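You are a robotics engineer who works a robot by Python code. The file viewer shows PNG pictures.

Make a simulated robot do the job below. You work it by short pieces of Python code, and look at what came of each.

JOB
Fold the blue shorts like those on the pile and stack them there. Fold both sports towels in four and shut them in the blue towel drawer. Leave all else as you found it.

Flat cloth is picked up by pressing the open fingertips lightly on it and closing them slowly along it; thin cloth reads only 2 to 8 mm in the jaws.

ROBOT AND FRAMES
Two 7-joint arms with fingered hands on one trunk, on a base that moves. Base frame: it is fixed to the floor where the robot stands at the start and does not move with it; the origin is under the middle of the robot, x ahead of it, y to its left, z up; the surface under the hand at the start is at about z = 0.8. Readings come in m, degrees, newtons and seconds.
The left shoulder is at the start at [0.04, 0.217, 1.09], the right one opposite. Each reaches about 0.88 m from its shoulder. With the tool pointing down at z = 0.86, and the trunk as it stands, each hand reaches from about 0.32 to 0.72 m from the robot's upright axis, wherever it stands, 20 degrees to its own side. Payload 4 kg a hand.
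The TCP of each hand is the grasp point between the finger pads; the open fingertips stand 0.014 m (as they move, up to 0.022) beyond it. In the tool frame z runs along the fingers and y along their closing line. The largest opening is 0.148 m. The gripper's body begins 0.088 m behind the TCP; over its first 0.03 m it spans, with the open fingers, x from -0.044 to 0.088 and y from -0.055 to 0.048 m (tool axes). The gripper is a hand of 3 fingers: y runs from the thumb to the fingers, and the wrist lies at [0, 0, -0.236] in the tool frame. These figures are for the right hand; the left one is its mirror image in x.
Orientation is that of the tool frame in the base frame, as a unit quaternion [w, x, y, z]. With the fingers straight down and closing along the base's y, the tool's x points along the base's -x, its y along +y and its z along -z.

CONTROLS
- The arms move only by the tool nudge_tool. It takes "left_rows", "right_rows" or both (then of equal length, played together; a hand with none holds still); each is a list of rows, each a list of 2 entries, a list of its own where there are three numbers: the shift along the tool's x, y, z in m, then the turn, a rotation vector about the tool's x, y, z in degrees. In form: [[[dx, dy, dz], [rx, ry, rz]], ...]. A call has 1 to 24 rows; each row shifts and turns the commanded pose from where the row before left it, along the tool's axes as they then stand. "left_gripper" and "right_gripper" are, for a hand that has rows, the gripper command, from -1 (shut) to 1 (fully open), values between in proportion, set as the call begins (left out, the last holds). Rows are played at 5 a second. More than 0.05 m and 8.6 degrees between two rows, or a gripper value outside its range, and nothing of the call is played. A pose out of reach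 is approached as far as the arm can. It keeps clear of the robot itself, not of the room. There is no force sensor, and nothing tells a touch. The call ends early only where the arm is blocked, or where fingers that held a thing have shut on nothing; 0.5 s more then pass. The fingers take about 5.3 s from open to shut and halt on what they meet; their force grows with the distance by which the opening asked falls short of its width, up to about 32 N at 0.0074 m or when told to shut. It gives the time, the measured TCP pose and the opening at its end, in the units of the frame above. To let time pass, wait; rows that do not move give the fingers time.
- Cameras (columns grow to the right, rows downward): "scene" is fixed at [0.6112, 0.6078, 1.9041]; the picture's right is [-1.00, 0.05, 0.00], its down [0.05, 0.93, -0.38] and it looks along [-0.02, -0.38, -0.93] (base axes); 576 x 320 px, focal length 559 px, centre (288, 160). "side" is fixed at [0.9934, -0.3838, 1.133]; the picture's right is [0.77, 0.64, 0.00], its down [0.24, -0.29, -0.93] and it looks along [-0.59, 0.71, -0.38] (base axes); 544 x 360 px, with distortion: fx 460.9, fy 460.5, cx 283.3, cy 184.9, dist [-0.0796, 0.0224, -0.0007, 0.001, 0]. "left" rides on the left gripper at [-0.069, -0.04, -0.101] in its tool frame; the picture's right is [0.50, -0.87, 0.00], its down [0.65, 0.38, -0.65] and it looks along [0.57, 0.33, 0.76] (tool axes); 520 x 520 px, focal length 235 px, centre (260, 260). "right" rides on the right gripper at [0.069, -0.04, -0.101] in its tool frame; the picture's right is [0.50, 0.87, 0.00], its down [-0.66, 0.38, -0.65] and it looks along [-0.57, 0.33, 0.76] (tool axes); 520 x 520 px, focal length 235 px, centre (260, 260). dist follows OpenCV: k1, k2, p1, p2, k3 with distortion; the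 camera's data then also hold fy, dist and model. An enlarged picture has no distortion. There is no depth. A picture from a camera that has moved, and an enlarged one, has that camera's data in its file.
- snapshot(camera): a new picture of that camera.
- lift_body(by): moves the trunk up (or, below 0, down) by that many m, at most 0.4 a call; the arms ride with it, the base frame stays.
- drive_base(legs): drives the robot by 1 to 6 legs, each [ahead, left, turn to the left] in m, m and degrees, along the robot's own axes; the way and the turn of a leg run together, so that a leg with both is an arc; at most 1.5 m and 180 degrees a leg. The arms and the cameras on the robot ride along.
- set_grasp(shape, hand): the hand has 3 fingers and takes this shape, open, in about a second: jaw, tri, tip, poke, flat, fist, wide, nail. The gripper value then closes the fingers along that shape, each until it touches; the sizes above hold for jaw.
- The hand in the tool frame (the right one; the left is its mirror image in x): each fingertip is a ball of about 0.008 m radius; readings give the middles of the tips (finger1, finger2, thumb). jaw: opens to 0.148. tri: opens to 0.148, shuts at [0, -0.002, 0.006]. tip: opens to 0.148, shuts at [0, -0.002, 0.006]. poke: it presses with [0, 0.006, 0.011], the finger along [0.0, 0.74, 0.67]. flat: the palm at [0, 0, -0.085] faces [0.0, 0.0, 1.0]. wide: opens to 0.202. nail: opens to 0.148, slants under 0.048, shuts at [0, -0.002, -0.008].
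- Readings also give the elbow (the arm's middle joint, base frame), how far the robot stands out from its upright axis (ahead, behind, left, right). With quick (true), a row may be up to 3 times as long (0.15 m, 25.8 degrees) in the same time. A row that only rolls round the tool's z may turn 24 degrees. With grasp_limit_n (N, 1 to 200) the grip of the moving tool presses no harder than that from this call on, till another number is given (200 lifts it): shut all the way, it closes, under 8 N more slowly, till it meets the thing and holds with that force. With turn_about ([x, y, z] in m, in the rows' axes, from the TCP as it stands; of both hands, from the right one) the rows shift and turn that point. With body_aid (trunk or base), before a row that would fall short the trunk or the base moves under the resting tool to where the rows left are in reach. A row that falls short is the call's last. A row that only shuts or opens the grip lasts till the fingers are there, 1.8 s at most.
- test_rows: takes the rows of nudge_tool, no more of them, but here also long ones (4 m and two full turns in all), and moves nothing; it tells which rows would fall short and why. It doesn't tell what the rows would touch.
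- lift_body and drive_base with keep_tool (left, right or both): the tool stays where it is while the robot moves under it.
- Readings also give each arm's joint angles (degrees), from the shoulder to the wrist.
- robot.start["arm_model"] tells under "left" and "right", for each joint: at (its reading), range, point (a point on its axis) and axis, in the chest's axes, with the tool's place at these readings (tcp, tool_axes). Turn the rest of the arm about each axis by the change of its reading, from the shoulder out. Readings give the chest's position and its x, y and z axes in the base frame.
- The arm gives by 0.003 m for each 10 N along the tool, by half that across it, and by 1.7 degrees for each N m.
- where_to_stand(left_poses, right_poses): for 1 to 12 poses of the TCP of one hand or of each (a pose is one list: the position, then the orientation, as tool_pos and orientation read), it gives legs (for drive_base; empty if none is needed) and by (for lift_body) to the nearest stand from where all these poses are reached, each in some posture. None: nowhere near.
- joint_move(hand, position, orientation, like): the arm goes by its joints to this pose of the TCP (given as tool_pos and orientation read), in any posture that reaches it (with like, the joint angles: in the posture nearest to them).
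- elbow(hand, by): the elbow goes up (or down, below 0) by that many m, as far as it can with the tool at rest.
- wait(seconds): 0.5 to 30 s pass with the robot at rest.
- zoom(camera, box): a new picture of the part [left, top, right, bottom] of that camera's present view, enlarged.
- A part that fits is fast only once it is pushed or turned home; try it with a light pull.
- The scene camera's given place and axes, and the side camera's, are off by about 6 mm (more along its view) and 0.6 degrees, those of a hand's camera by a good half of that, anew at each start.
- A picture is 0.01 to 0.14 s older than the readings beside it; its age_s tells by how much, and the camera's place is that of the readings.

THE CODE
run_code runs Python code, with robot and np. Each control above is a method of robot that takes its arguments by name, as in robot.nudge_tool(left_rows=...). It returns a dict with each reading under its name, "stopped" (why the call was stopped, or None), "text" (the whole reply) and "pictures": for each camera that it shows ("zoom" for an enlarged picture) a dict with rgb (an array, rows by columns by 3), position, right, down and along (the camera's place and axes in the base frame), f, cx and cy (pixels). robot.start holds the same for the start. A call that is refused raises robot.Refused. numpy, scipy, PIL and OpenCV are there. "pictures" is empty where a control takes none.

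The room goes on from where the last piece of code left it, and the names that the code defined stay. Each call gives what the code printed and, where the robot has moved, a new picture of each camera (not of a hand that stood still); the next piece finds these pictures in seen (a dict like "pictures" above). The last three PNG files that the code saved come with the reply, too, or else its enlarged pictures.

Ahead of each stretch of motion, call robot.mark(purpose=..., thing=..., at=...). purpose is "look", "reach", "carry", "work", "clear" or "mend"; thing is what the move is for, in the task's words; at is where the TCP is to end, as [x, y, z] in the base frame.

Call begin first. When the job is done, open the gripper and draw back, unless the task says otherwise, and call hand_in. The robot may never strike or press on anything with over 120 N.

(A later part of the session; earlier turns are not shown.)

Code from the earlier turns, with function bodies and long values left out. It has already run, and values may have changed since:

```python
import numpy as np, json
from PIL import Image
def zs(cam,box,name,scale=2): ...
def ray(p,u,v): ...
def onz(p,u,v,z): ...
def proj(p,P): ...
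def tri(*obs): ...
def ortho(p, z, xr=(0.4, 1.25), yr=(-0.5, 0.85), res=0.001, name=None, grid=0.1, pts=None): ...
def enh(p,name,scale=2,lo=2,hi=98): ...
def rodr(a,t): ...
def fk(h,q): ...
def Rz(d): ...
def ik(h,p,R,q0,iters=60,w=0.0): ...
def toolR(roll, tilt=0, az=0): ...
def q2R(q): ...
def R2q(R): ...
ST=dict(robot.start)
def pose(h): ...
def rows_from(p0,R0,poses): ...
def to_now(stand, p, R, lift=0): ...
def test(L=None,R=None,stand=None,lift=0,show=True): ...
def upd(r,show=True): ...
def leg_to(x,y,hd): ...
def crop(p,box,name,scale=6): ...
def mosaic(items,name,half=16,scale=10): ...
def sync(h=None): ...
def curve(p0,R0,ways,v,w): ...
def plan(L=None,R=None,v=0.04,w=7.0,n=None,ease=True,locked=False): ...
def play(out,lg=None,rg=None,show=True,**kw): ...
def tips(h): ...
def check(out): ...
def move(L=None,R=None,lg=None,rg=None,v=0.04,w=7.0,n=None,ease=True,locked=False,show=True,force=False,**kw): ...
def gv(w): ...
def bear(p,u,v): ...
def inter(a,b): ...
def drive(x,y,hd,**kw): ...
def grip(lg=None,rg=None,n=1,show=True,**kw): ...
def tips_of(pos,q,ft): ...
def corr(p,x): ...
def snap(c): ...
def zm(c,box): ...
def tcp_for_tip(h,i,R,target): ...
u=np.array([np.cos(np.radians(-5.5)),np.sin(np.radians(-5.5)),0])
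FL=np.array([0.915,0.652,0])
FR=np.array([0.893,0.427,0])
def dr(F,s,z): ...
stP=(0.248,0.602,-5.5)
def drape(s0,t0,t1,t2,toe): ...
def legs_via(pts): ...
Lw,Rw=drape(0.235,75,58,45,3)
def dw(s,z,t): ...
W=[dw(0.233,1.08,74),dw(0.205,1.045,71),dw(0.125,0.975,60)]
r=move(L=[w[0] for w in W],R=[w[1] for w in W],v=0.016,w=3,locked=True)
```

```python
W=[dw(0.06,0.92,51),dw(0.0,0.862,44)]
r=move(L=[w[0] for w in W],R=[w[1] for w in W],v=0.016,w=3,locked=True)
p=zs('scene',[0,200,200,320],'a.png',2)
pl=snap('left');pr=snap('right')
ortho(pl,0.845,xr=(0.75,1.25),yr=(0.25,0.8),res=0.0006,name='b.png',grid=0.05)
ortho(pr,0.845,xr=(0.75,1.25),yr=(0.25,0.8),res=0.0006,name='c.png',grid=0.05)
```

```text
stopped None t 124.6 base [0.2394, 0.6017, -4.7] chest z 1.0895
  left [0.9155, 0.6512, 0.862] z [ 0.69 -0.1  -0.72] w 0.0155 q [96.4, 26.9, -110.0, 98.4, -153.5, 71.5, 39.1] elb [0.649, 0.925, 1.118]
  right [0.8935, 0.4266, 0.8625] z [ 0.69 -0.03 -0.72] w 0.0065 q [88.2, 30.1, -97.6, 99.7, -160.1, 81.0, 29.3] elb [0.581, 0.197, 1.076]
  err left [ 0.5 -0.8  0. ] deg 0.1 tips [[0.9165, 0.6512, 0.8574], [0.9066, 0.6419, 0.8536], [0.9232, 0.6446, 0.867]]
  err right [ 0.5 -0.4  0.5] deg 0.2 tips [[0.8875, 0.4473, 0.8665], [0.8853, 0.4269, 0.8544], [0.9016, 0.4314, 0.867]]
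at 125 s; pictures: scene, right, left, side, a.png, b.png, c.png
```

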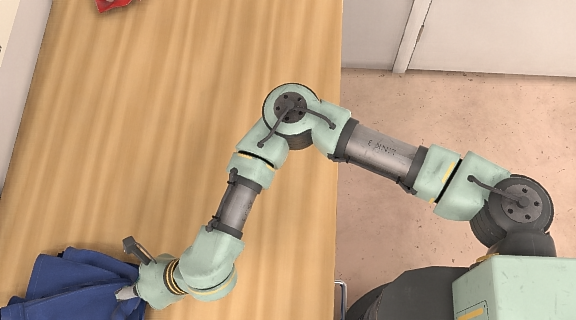

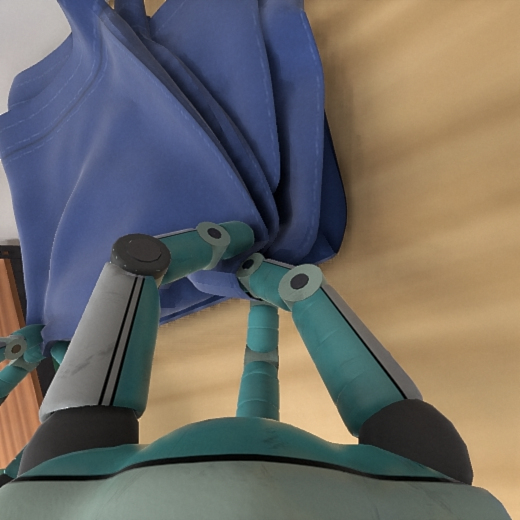

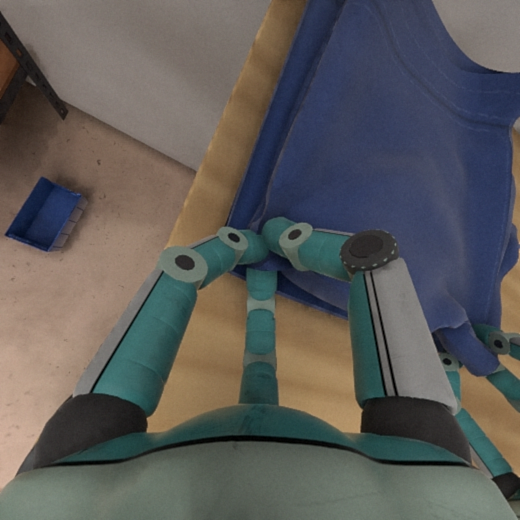

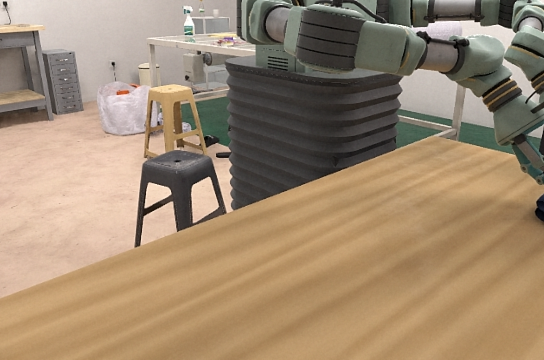

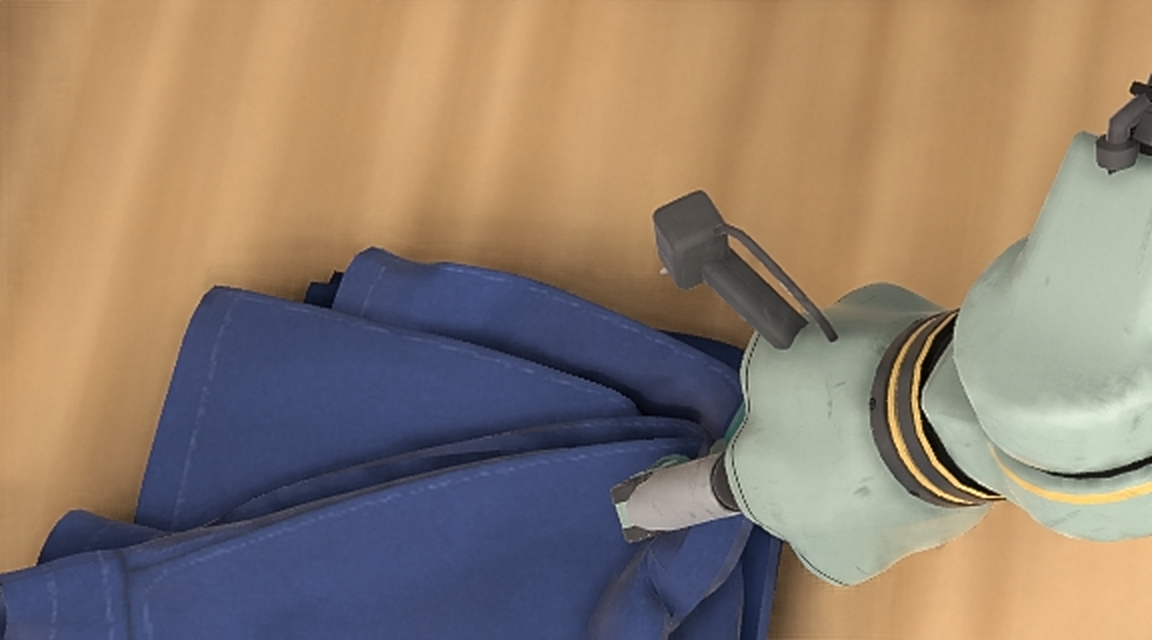

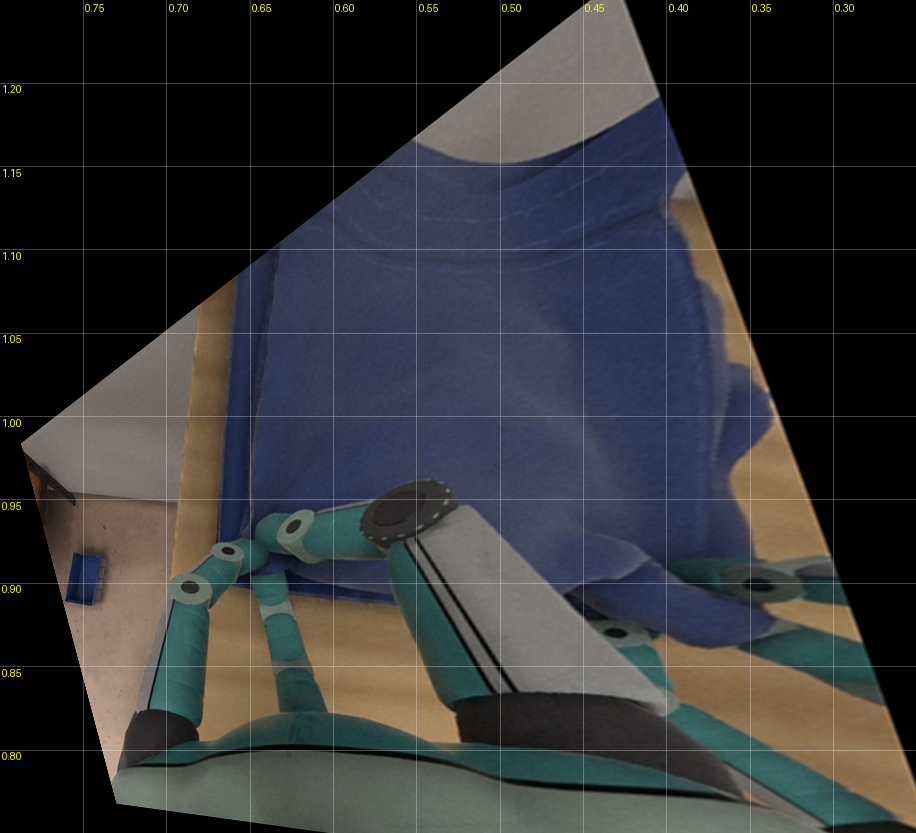

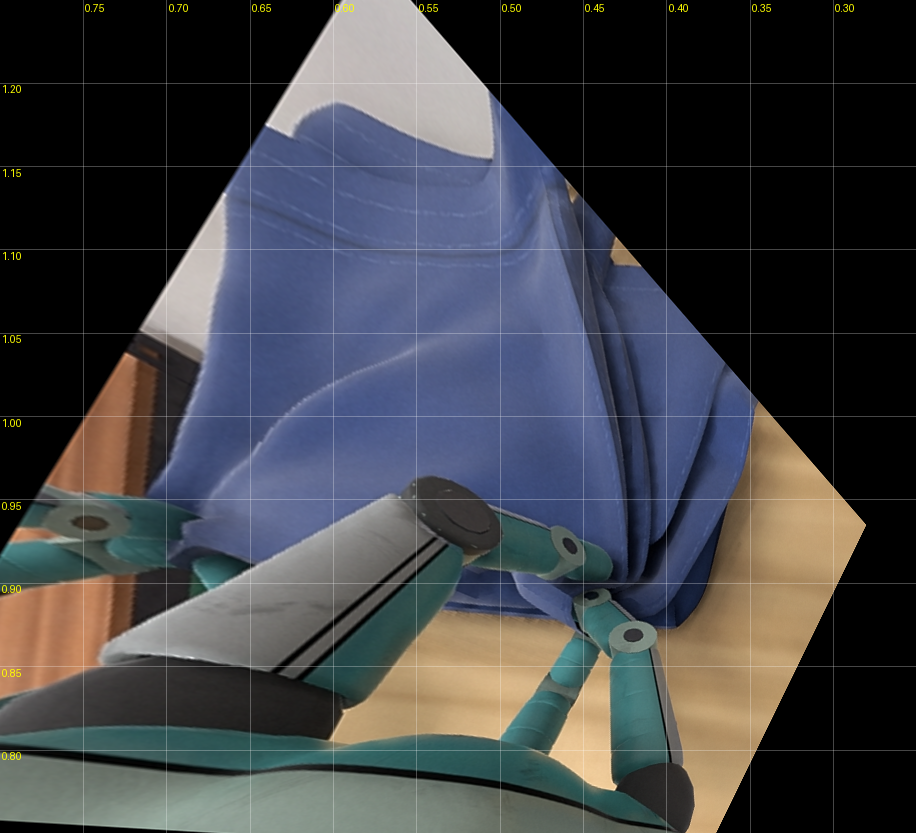

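```python
robot.mark(purpose='clear',thing='blue shorts',at=[0.8,0.39,0.95])
(l0,lR),(r0,rR)=dw(0.0,0.862,44)
vv=np.array([-u[1],u[0],0])
r=move(L=[(l0+0.004*vv+[0,0,0.008],lR)],R=[(r0-0.004*vv+[0,0,0.008],rR)],lg=gv(0.07),rg=gv(0.07),n=11,show=False)
r=move(L=[(l0+0.025*vv-0.03*u+[0,0,0.018],lR),(l0+0.02*vv-0.09*u+[0,0,0.10],toolR(54.5,40,-8.5))],R=[(r0-0.03*vv-0.03*u+[0,0,0.018],rR),(r0-0.04*vv-0.09*u+[0,0,0.10],toolR(114.5,40,-2.5))],v=0.022,locked=True)
p=zs('scene',[0,200,200,320],'a.png',2)
pl=snap('left');pr=snap('right')
ortho(pl,0.845,xr=(0.75,1.25),yr=(0.25,0.8),res=0.0006,name='b.png',grid=0.05)
ortho(pr,0.845,xr=(0.75,1.25),yr=(0.25,0.8),res=0.0006,name='c.png',grid=0.05)
```

```text
stopped None t 130.4 base [0.2394, 0.6017, -4.7] chest z 1.0896
  left [0.8272, 0.6799, 0.9624] z [ 0.63 -0.09 -0.77] w 0.0709 q [112.7, 34.2, -109.1, 117.6, -141.1, 83.0, 36.2] elb [0.613, 0.969, 1.204]
  right [0.7992, 0.3956, 0.9625] z [ 0.64 -0.03 -0.77] w 0.0698 q [103.1, 40.5, -96.1, 119.7, -148.1, 94.2, 25.9] elb [0.536, 0.144, 1.155]
  err left [-0.1 -0.6  0.4] deg 0.3 tips [[0.8366, 0.7222, 0.9568], [0.7997, 0.661, 0.935], [0.8574, 0.6561, 0.9825]]
  err right [-0.4 -0.2  0.5] deg 0.2 tips [[0.7988, 0.3512, 0.9564], [0.7758, 0.4198, 0.9347], [0.8332, 0.4133, 0.9823]]
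at 130 s; pictures: scene, right, left, side, a.png, b.png, c.png
```

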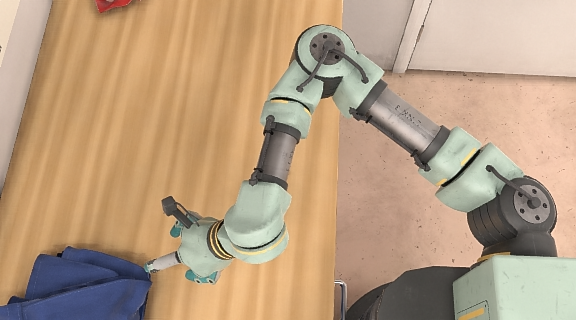

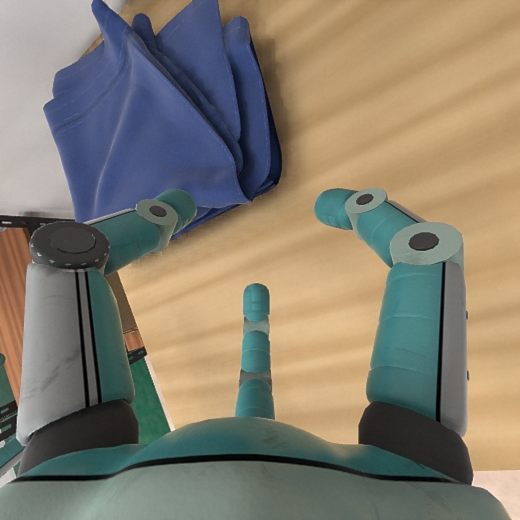

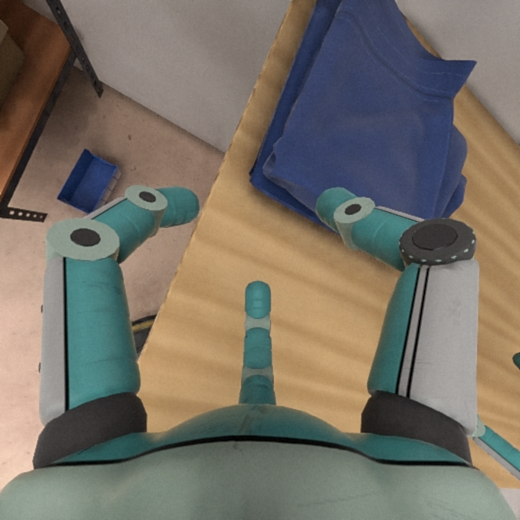

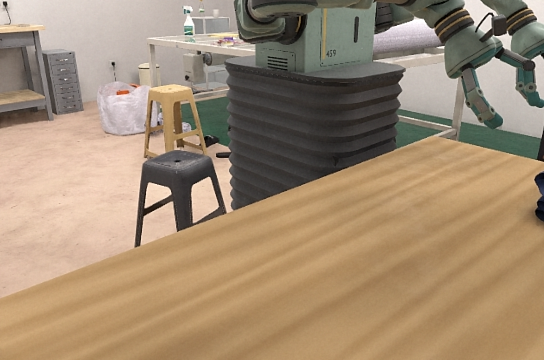

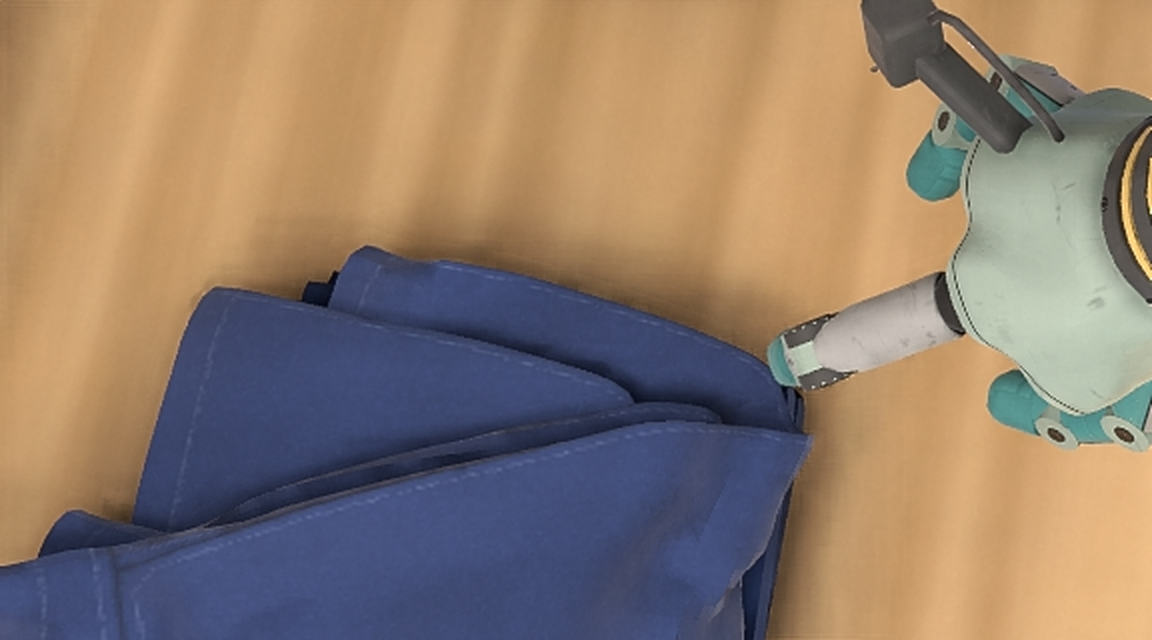

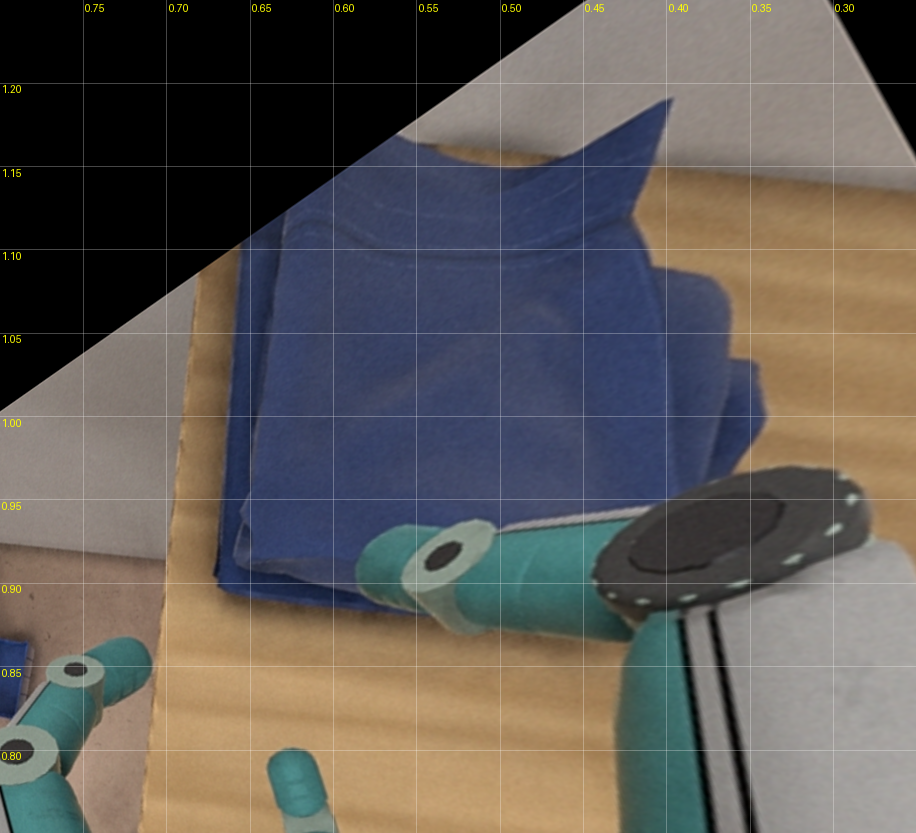

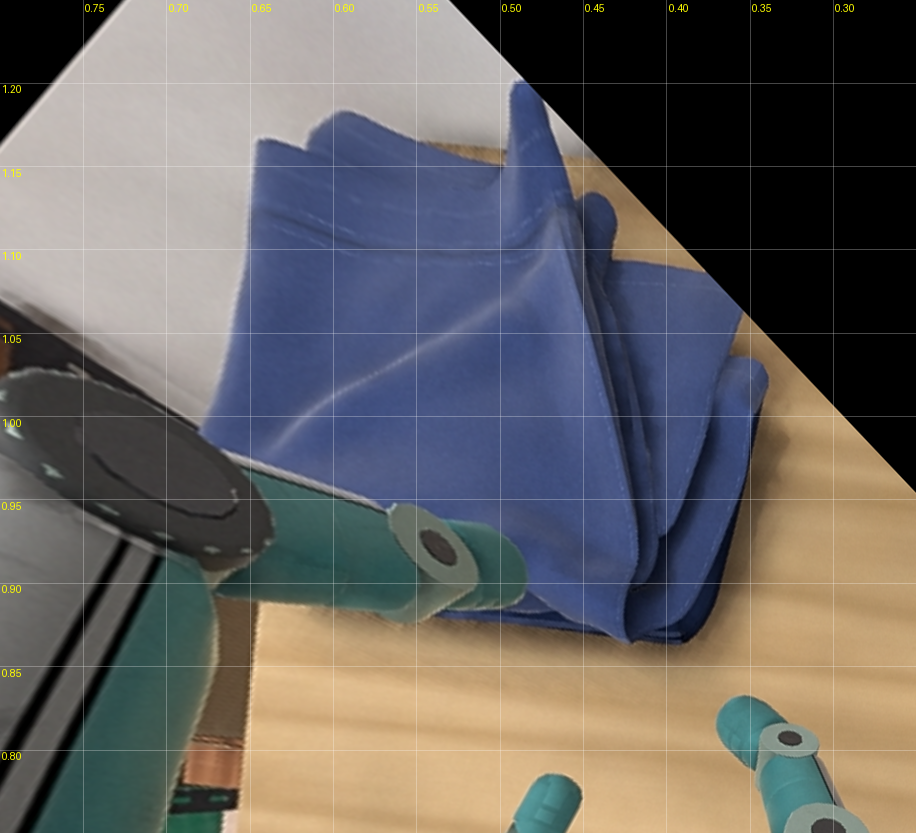

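```python
sc=snap('scene');sd=snap('side')
print('waist corner',tri((pl,476,61),(pr,94,1)))
print('fold corner',tri((pr,250,202),(sc,810/5.76*1.08,200+437/5.333)))
print('inner hem',tri((pl,466,140),(sc,213*216/1152,200+288*120/640)))
print('outer hem',tri((pr,237,17),(sc,367*216/1152,200+246*120/640)))
p=zs('right',[20,0,300,280],'a.png',2);p=zs('left',[230,0,490,260],'b.png',2);p=zs('side',[484,160,544,230],'c.png',1.5)
```

```text
waist corner (array([1.12175317, 0.46002986, 0.88973091]), [0.00015560580051511422, 0.0001556058005150795])
fold corner (array([0.85739737, 0.4175547 , 0.86487106]), [0.000516563056953806, 0.0005165630569536547])
inner hem (array([1.09184334, 0.35039848, 0.83040116]), [0.006437098214037986, 0.00643709821403782])
outer hem (array([1.01815646, 0.34441877, 0.86059282]), [0.0018256712917600379, 0.0018256712917599535])
at 130 s; pictures: a.png, b.png, c.png
```

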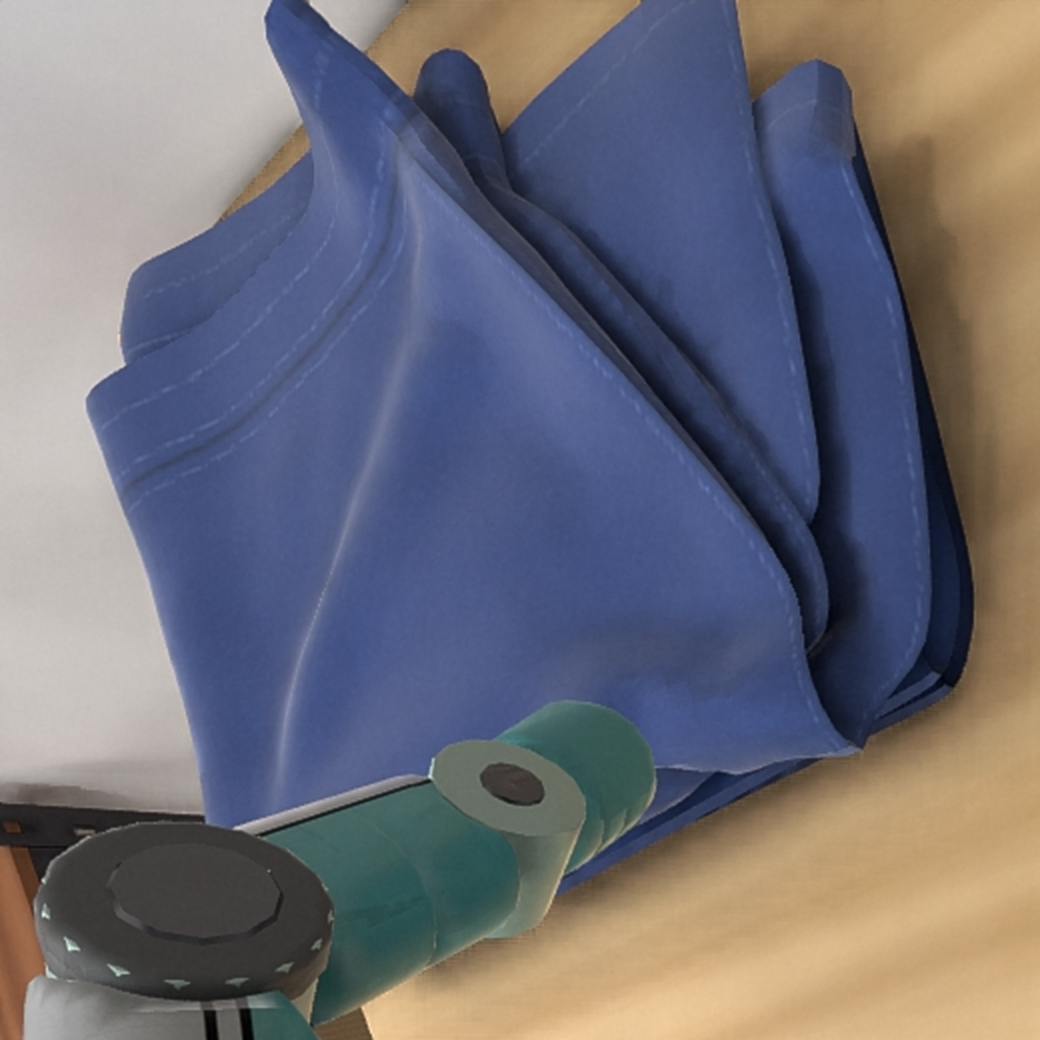

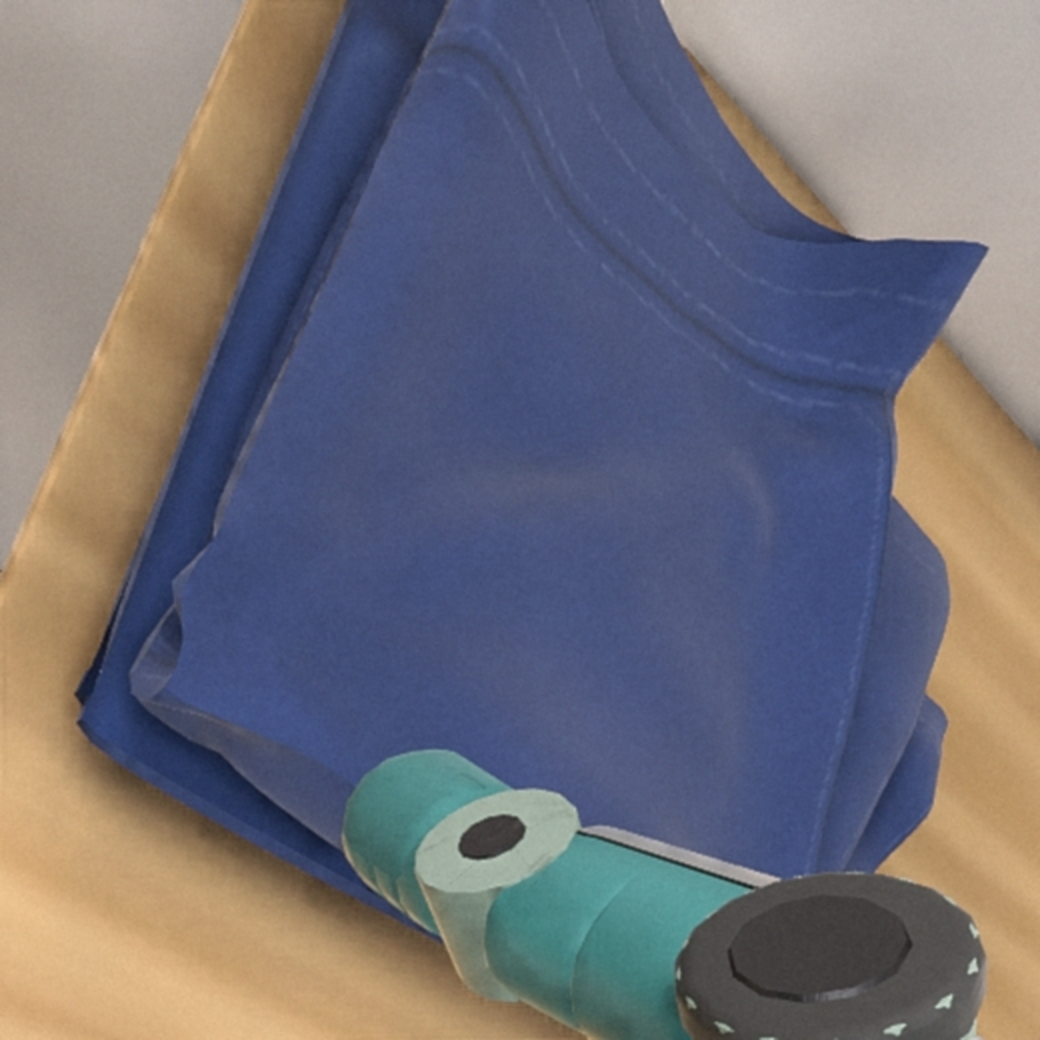

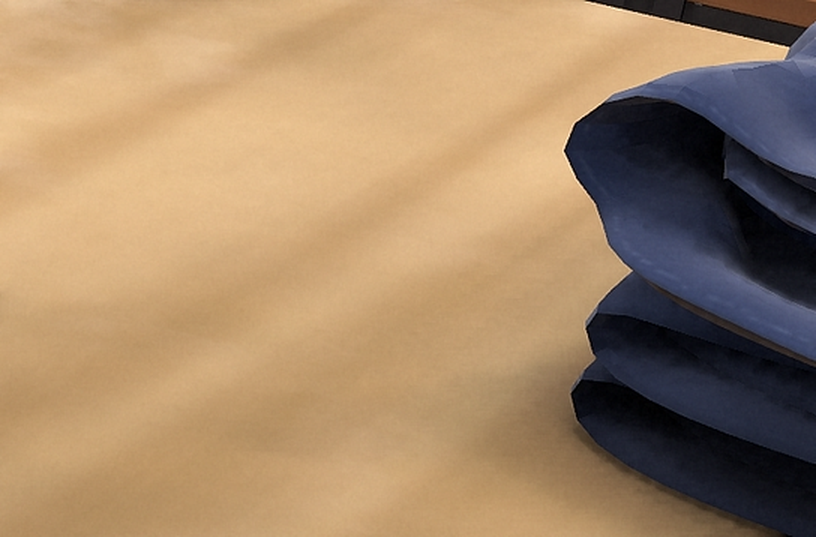

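```python
PRa=snap('right');ZRa=zm('right',[190,0,290,100])
robot.mark(purpose='mend',thing='blue shorts',at=[1.015,0.345,0.855])
RH=toolR(85,40,-5)
r=move(R=[((0.93,0.355,0.94),toolR(98,40,-4)),((0.98,0.348,0.905),RH)],rg=gv(0.04),v=0.025)
ZRb=zm('right',[170,90,370,290]);Image.fromarray(ZRb['rgb']).resize((1040,1040),Image.LANCZOS).save('b.png');Image.fromarray(ZRa['rgb']).resize((1040,1040),Image.LANCZOS).save('a.png')
```

```text
stopped None t 132.6 base [0.2394, 0.6017, -4.7] chest z 1.0896
  left [0.8271, 0.6799, 0.9626] z [ 0.63 -0.1  -0.77] w 0.0709 q [112.7, 34.2, -109.1, 117.8, -141.2, 83.1, 36.3] elb [0.612, 0.97, 1.204]
  right [0.9801, 0.3477, 0.9059] z [ 0.64 -0.06 -0.77] w 0.0392 q [88.0, 27.8, -86.2, 71.6, -143.7, 75.7, 28.9] elb [0.589, 0.21, 1.081]
  err right [ 0.1 -0.3  0.9] deg 0.2 tips [[0.971, 0.324, 0.8922], [0.976, 0.3718, 0.8931], [1.0051, 0.3456, 0.9198]]
at 133 s; pictures: scene, right, side, b.png, a.png
```

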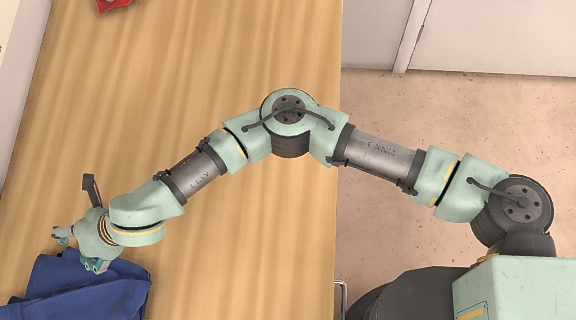

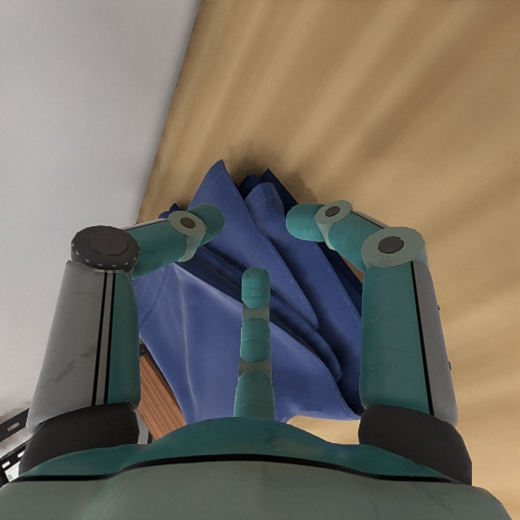

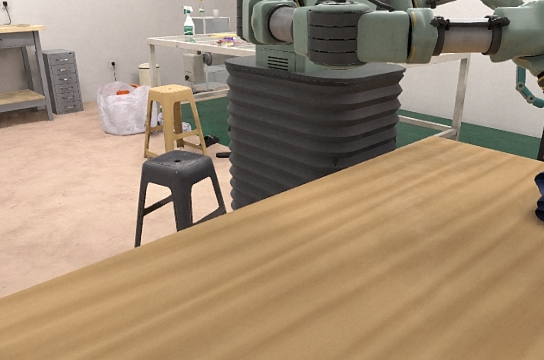

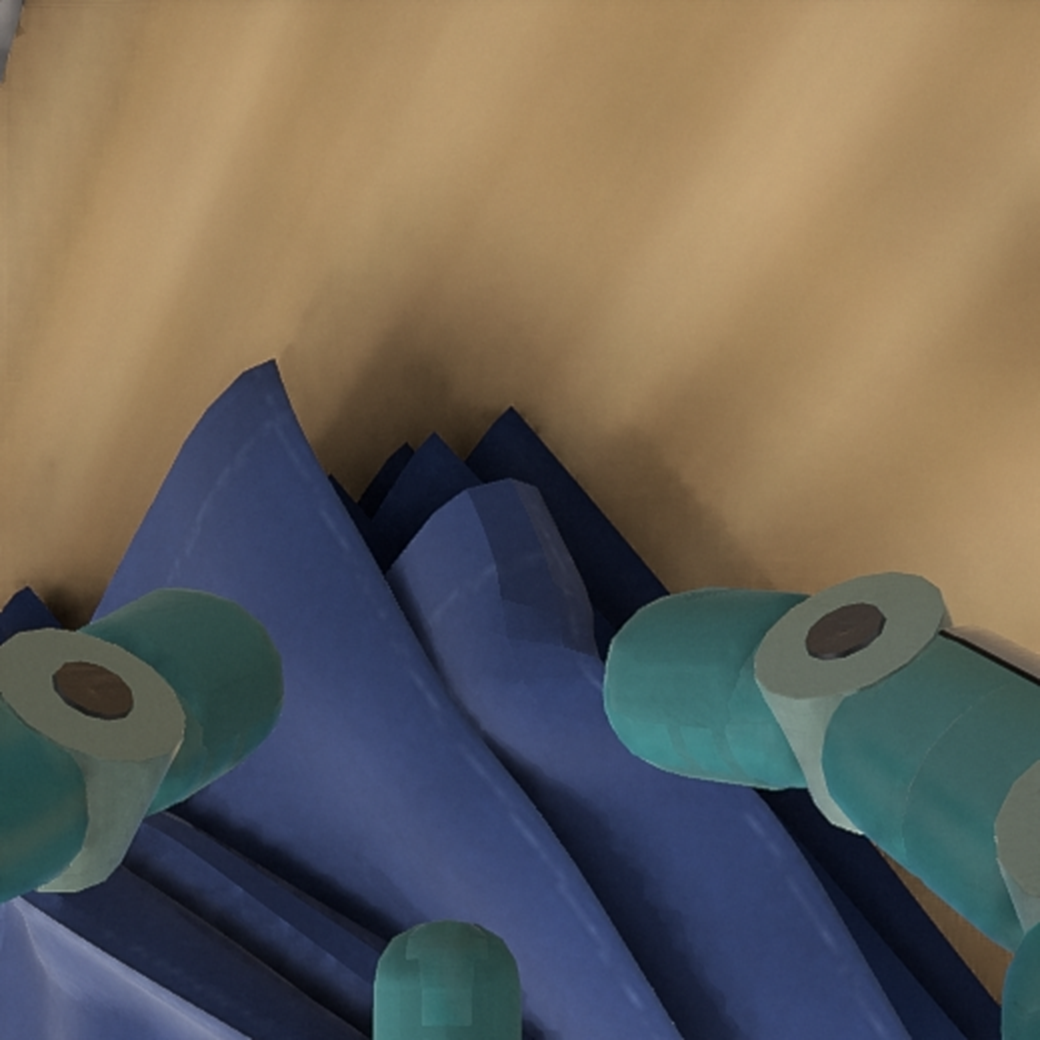

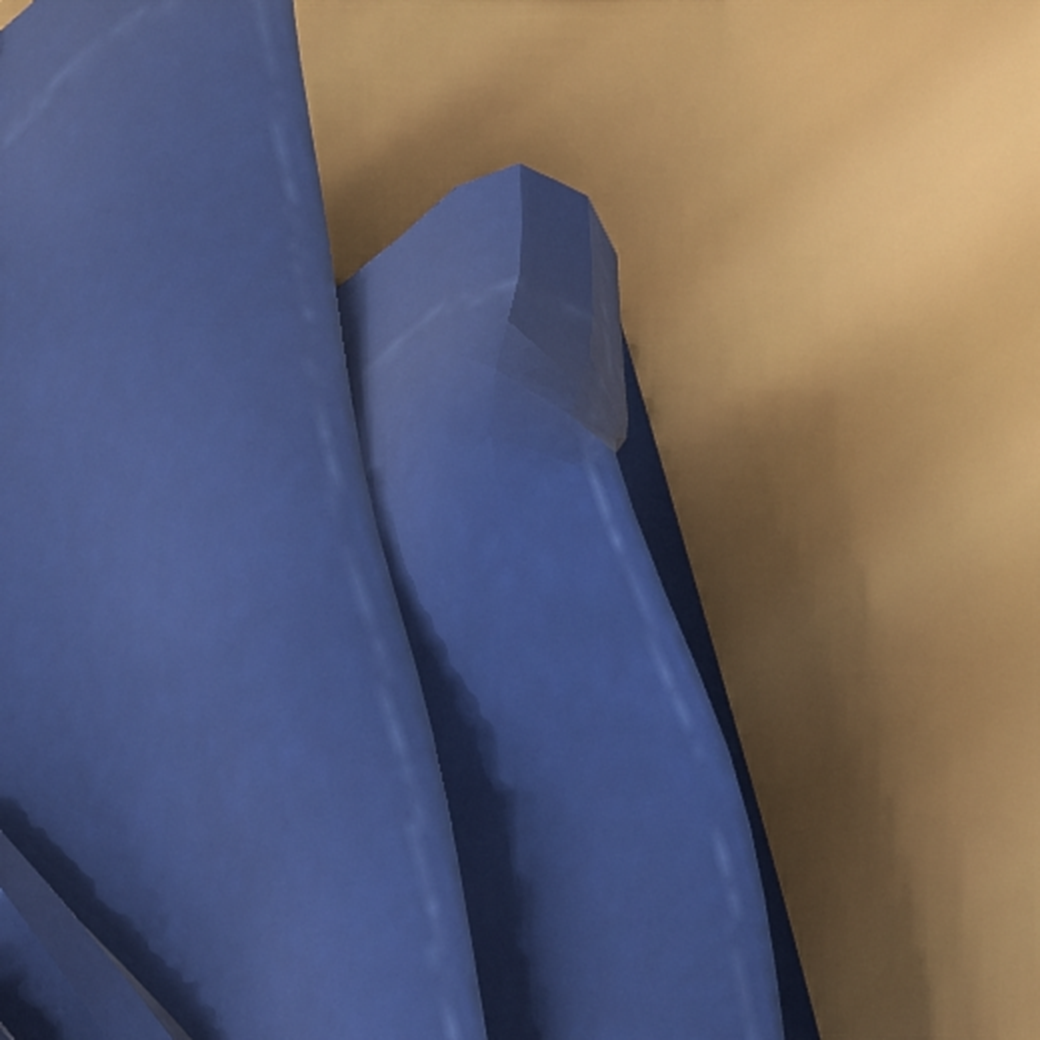

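```python
for a,b in [((520,165),(470,487)),((588,197),(510,479)),((617,258),(540,487)),((620,450),(597,655)),((515,282),(495,565)),((338,287),(388,573))]:
    print(tri((ZRa,a[0]/2,a[1]/2),(ZRb,b[0]/2,b[1]/2)))
print('inner',tri((ZRb,137,179.5),(sc,213*216/1152,200+288*120/640)))
print('pile corners',onz(ZRb,256,203,0.805),onz(ZRb,217,216,0.815))
```

```text
(array([1.0353149 , 0.34212875, 0.84103114]), [0.0004581649008176259, 0.00045816490081738244])
(array([1.03134608, 0.33813479, 0.83742181]), [0.00016048859349722058, 0.00016048859349737925])
(array([1.02877795, 0.33803802, 0.83245856]), [0.0004630504442810403, 0.00046305044428108095])
(array([0.99957427, 0.34726757, 0.84769522]), [0.00011816132142420131, 0.00011816132142434453])
(array([1.02302706, 0.34790963, 0.8447373 ]), [0.0002709214814583164, 0.0002709214814579455])
(array([1.04258867, 0.3629058 , 0.83959651]), [0.00012378696898433846, 0.00012378696898406643])
inner (array([1.08473917, 0.34837381, 0.83382332]), [0.0007391067875053151, 0.0007391067875052015])
pile corners [1.05492897 0.3375694  0.805     ] [1.06136409 0.34701805 0.815     ]
at 133 s; pictures: none, as the robot has not moved
```

```python
def ftips(h,w):
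    r=w/2+0.008;sx=1 if h=='right' else -1
    return np.array([[sx*r*0.866,r/2,0.006],[-sx*r*0.866,r/2,0.006],[0,-r,0.006]])
RH=toolR(85,47,24);pH=np.array([1.0,0.348,0.853])
print((pH+ftips('right',0.034)@RH.T).round(4),(pH+ftips('right',0.004)@RH.T).round(4))
r=move(R=[(pH+[-0.004,-0.008,0.022],RH),(pH,RH)],rg=gv(0.034),v=0.012,w=5)
p=zs('right',[170,130,370,330],'a.png',1.6)
```

```text
[[0.9959 0.3321 0.8332]
 [0.9936 0.3725 0.8486]
 [1.0226 0.3448 0.8649]] [[1.0008 0.3427 0.8426]
 [0.9998 0.3589 0.8488]
 [1.0114 0.3478 0.8553]]
stopped None t 134.8 base [0.2394, 0.6017, -4.7] chest z 1.0896
  left [0.8271, 0.6796, 0.9626] z [ 0.63 -0.1  -0.77] w 0.0709 q [112.7, 34.2, -109.1, 117.8, -141.2, 83.1, 36.2] elb [0.612, 0.97, 1.204]
  right [1.0001, 0.3471, 0.8535] z [ 0.67  0.3  -0.68] w 0.0335 q [74.3, 30.3, -70.2, 61.0, -120.8, 53.7, 13.3] elb [0.57, 0.195, 1.011]
  err right [ 0.1 -0.9  0.5] deg 0.1 tips [[0.9959, 0.3311, 0.8325], [0.994, 0.3713, 0.8474], [1.0232, 0.3438, 0.8653]]
at 135 s; pictures: scene, right, side, a.png
```

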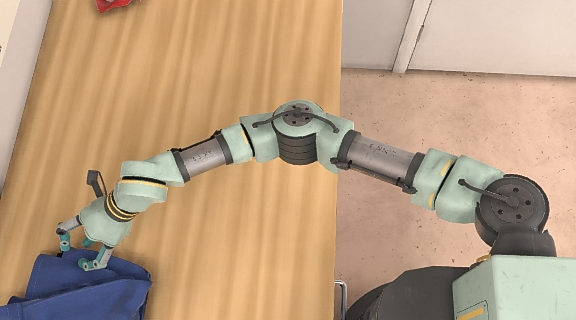

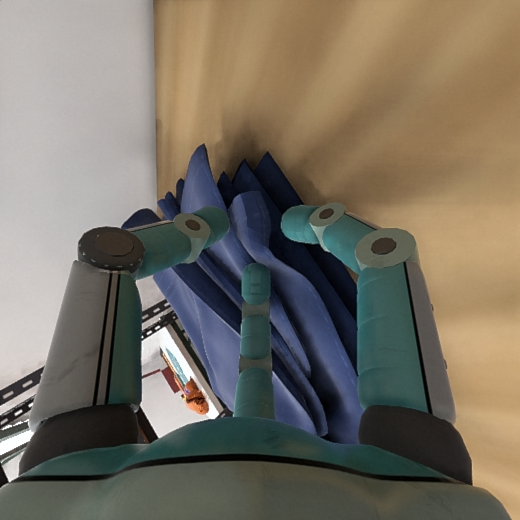

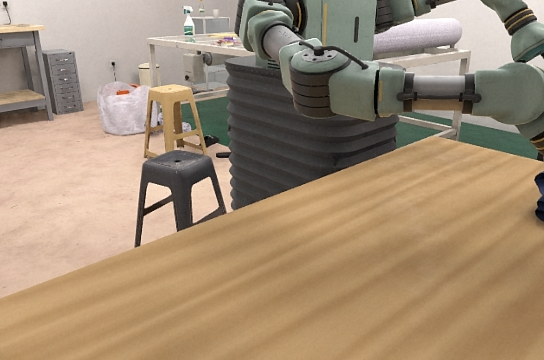

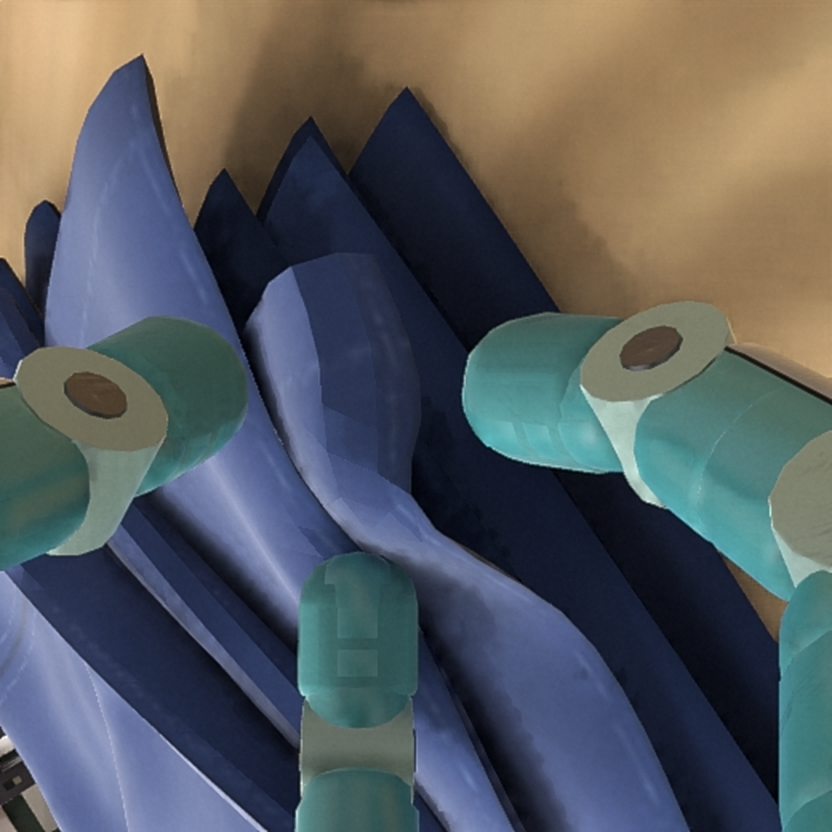

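```python
pH2=pH+[0.004,0.005,-0.005]
r=move(R=[(pH2,RH)],rg=-1,n=8,ease=False)
print(ST['right_fingertips'])
p=zs('right',[170,130,370,330],'a.png',1.6)
if ST['right_width']>0.003:
    r=move(R=[(pH2+0.03*u+[0,-0.002,-0.002],toolR(85,49,23))],v=0.007)
p=zs('scene',[0,200,200,320],'b.png',2)
```

```text
stopped None t 138.6 base [0.2394, 0.6017, -4.7] chest z 1.0896
  left [0.8272, 0.6796, 0.9626] z [ 0.63 -0.1  -0.77] w 0.0709 q [112.7, 34.2, -109.1, 117.7, -141.2, 83.0, 36.2] elb [0.612, 0.969, 1.204]
  right [1.0041, 0.3516, 0.8497] z [ 0.67  0.3  -0.68] w 0.0 q [74.2, 29.1, -70.2, 59.3, -120.7, 53.3, 12.8] elb [0.574, 0.202, 1.009]
  err right [ 0.1 -1.4  1.7] deg 0.1 tips [[1.0166, 0.3495, 0.868], [0.9958, 0.3215, 0.8464], [0.9862, 0.3534, 0.8419]]
[[-0.0038, -0.0214, -0.0048], [0.0288, 0.0023, -0.0122], [0.0001, 0.0186, -0.0061]]
at 139 s; pictures: scene, right, side, a.png, b.png
```

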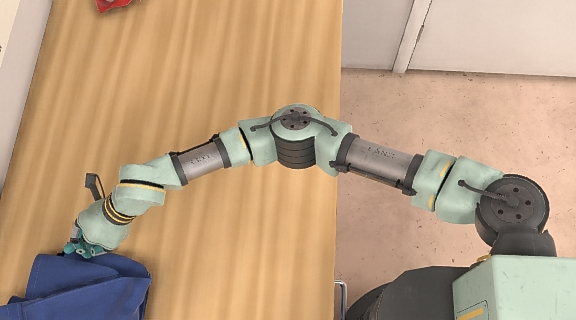

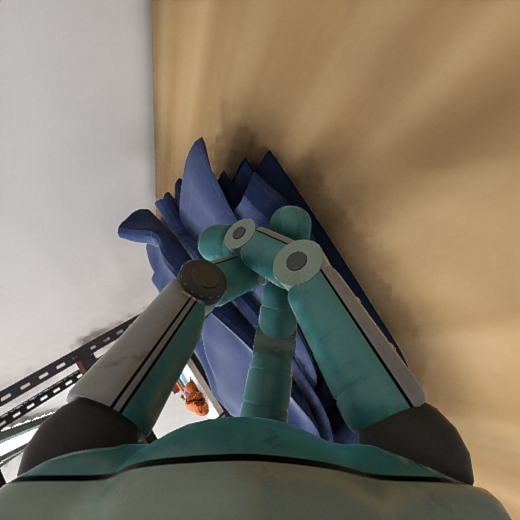

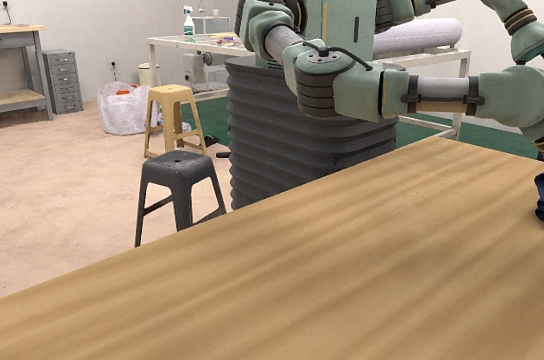

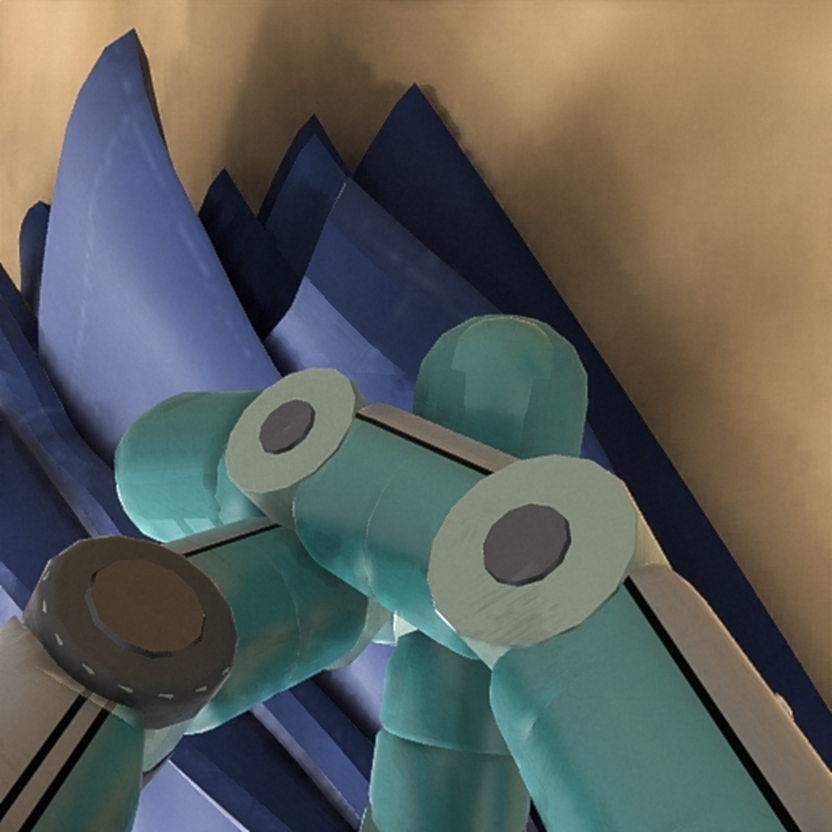

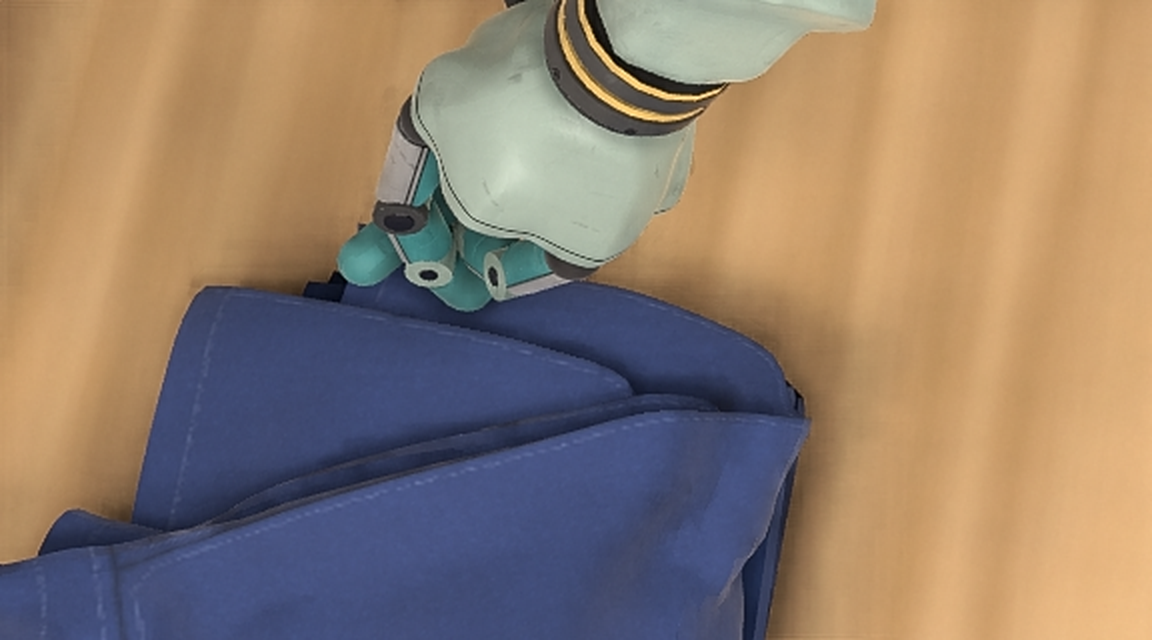

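```python
robot.mark(purpose='mend',thing='blue shorts',at=[0.99,0.34,0.9])
r=move(R=[(pH2+[-0.005,-0.005,0.035],RH)],rg=gv(0.0),v=0.015,show=False)
r=move(R=[(pH2+[-0.015,-0.005,0.06],toolR(85,45,15))],rg=gv(0.04),n=12)
print(ST['right_fingertips'])
ZRc=zm('right',[130,90,370,330]);Image.fromarray(ZRc['rgb']).resize((1040,1040),Image.LANCZOS).save('a.png')
ZS=zm('scene',[0,200,200,320]);Image.fromarray(ZS['rgb']).resize((1152,640),Image.LANCZOS).save('b.png')
```

```text
stopped None t 143.2 base [0.2394, 0.6017, -4.7] chest z 1.0896
  left [0.8273, 0.6797, 0.9625] z [ 0.63 -0.1  -0.77] w 0.0709 q [112.7, 34.2, -109.1, 117.7, -141.2, 83.0, 36.2] elb [0.612, 0.97, 1.204]
  right [0.9889, 0.3469, 0.909] z [ 0.68  0.18 -0.71] w 0.0392 q [81.8, 32.3, -75.6, 70.1, -131.5, 62.9, 23.4] elb [0.572, 0.185, 1.051]
  err right [-0.1 -1.1  1. ] deg 0.1 tips [[0.9839, 0.3266, 0.8902], [0.9821, 0.3728, 0.9023], [1.0137, 0.3427, 0.9231]]
[[0.0242, 0.0129, 0.0061], [-0.0236, 0.0135, 0.0049], [0.0009, -0.0281, 0.0062]]
at 143 s; pictures: scene, right, side, a.png, b.png
```

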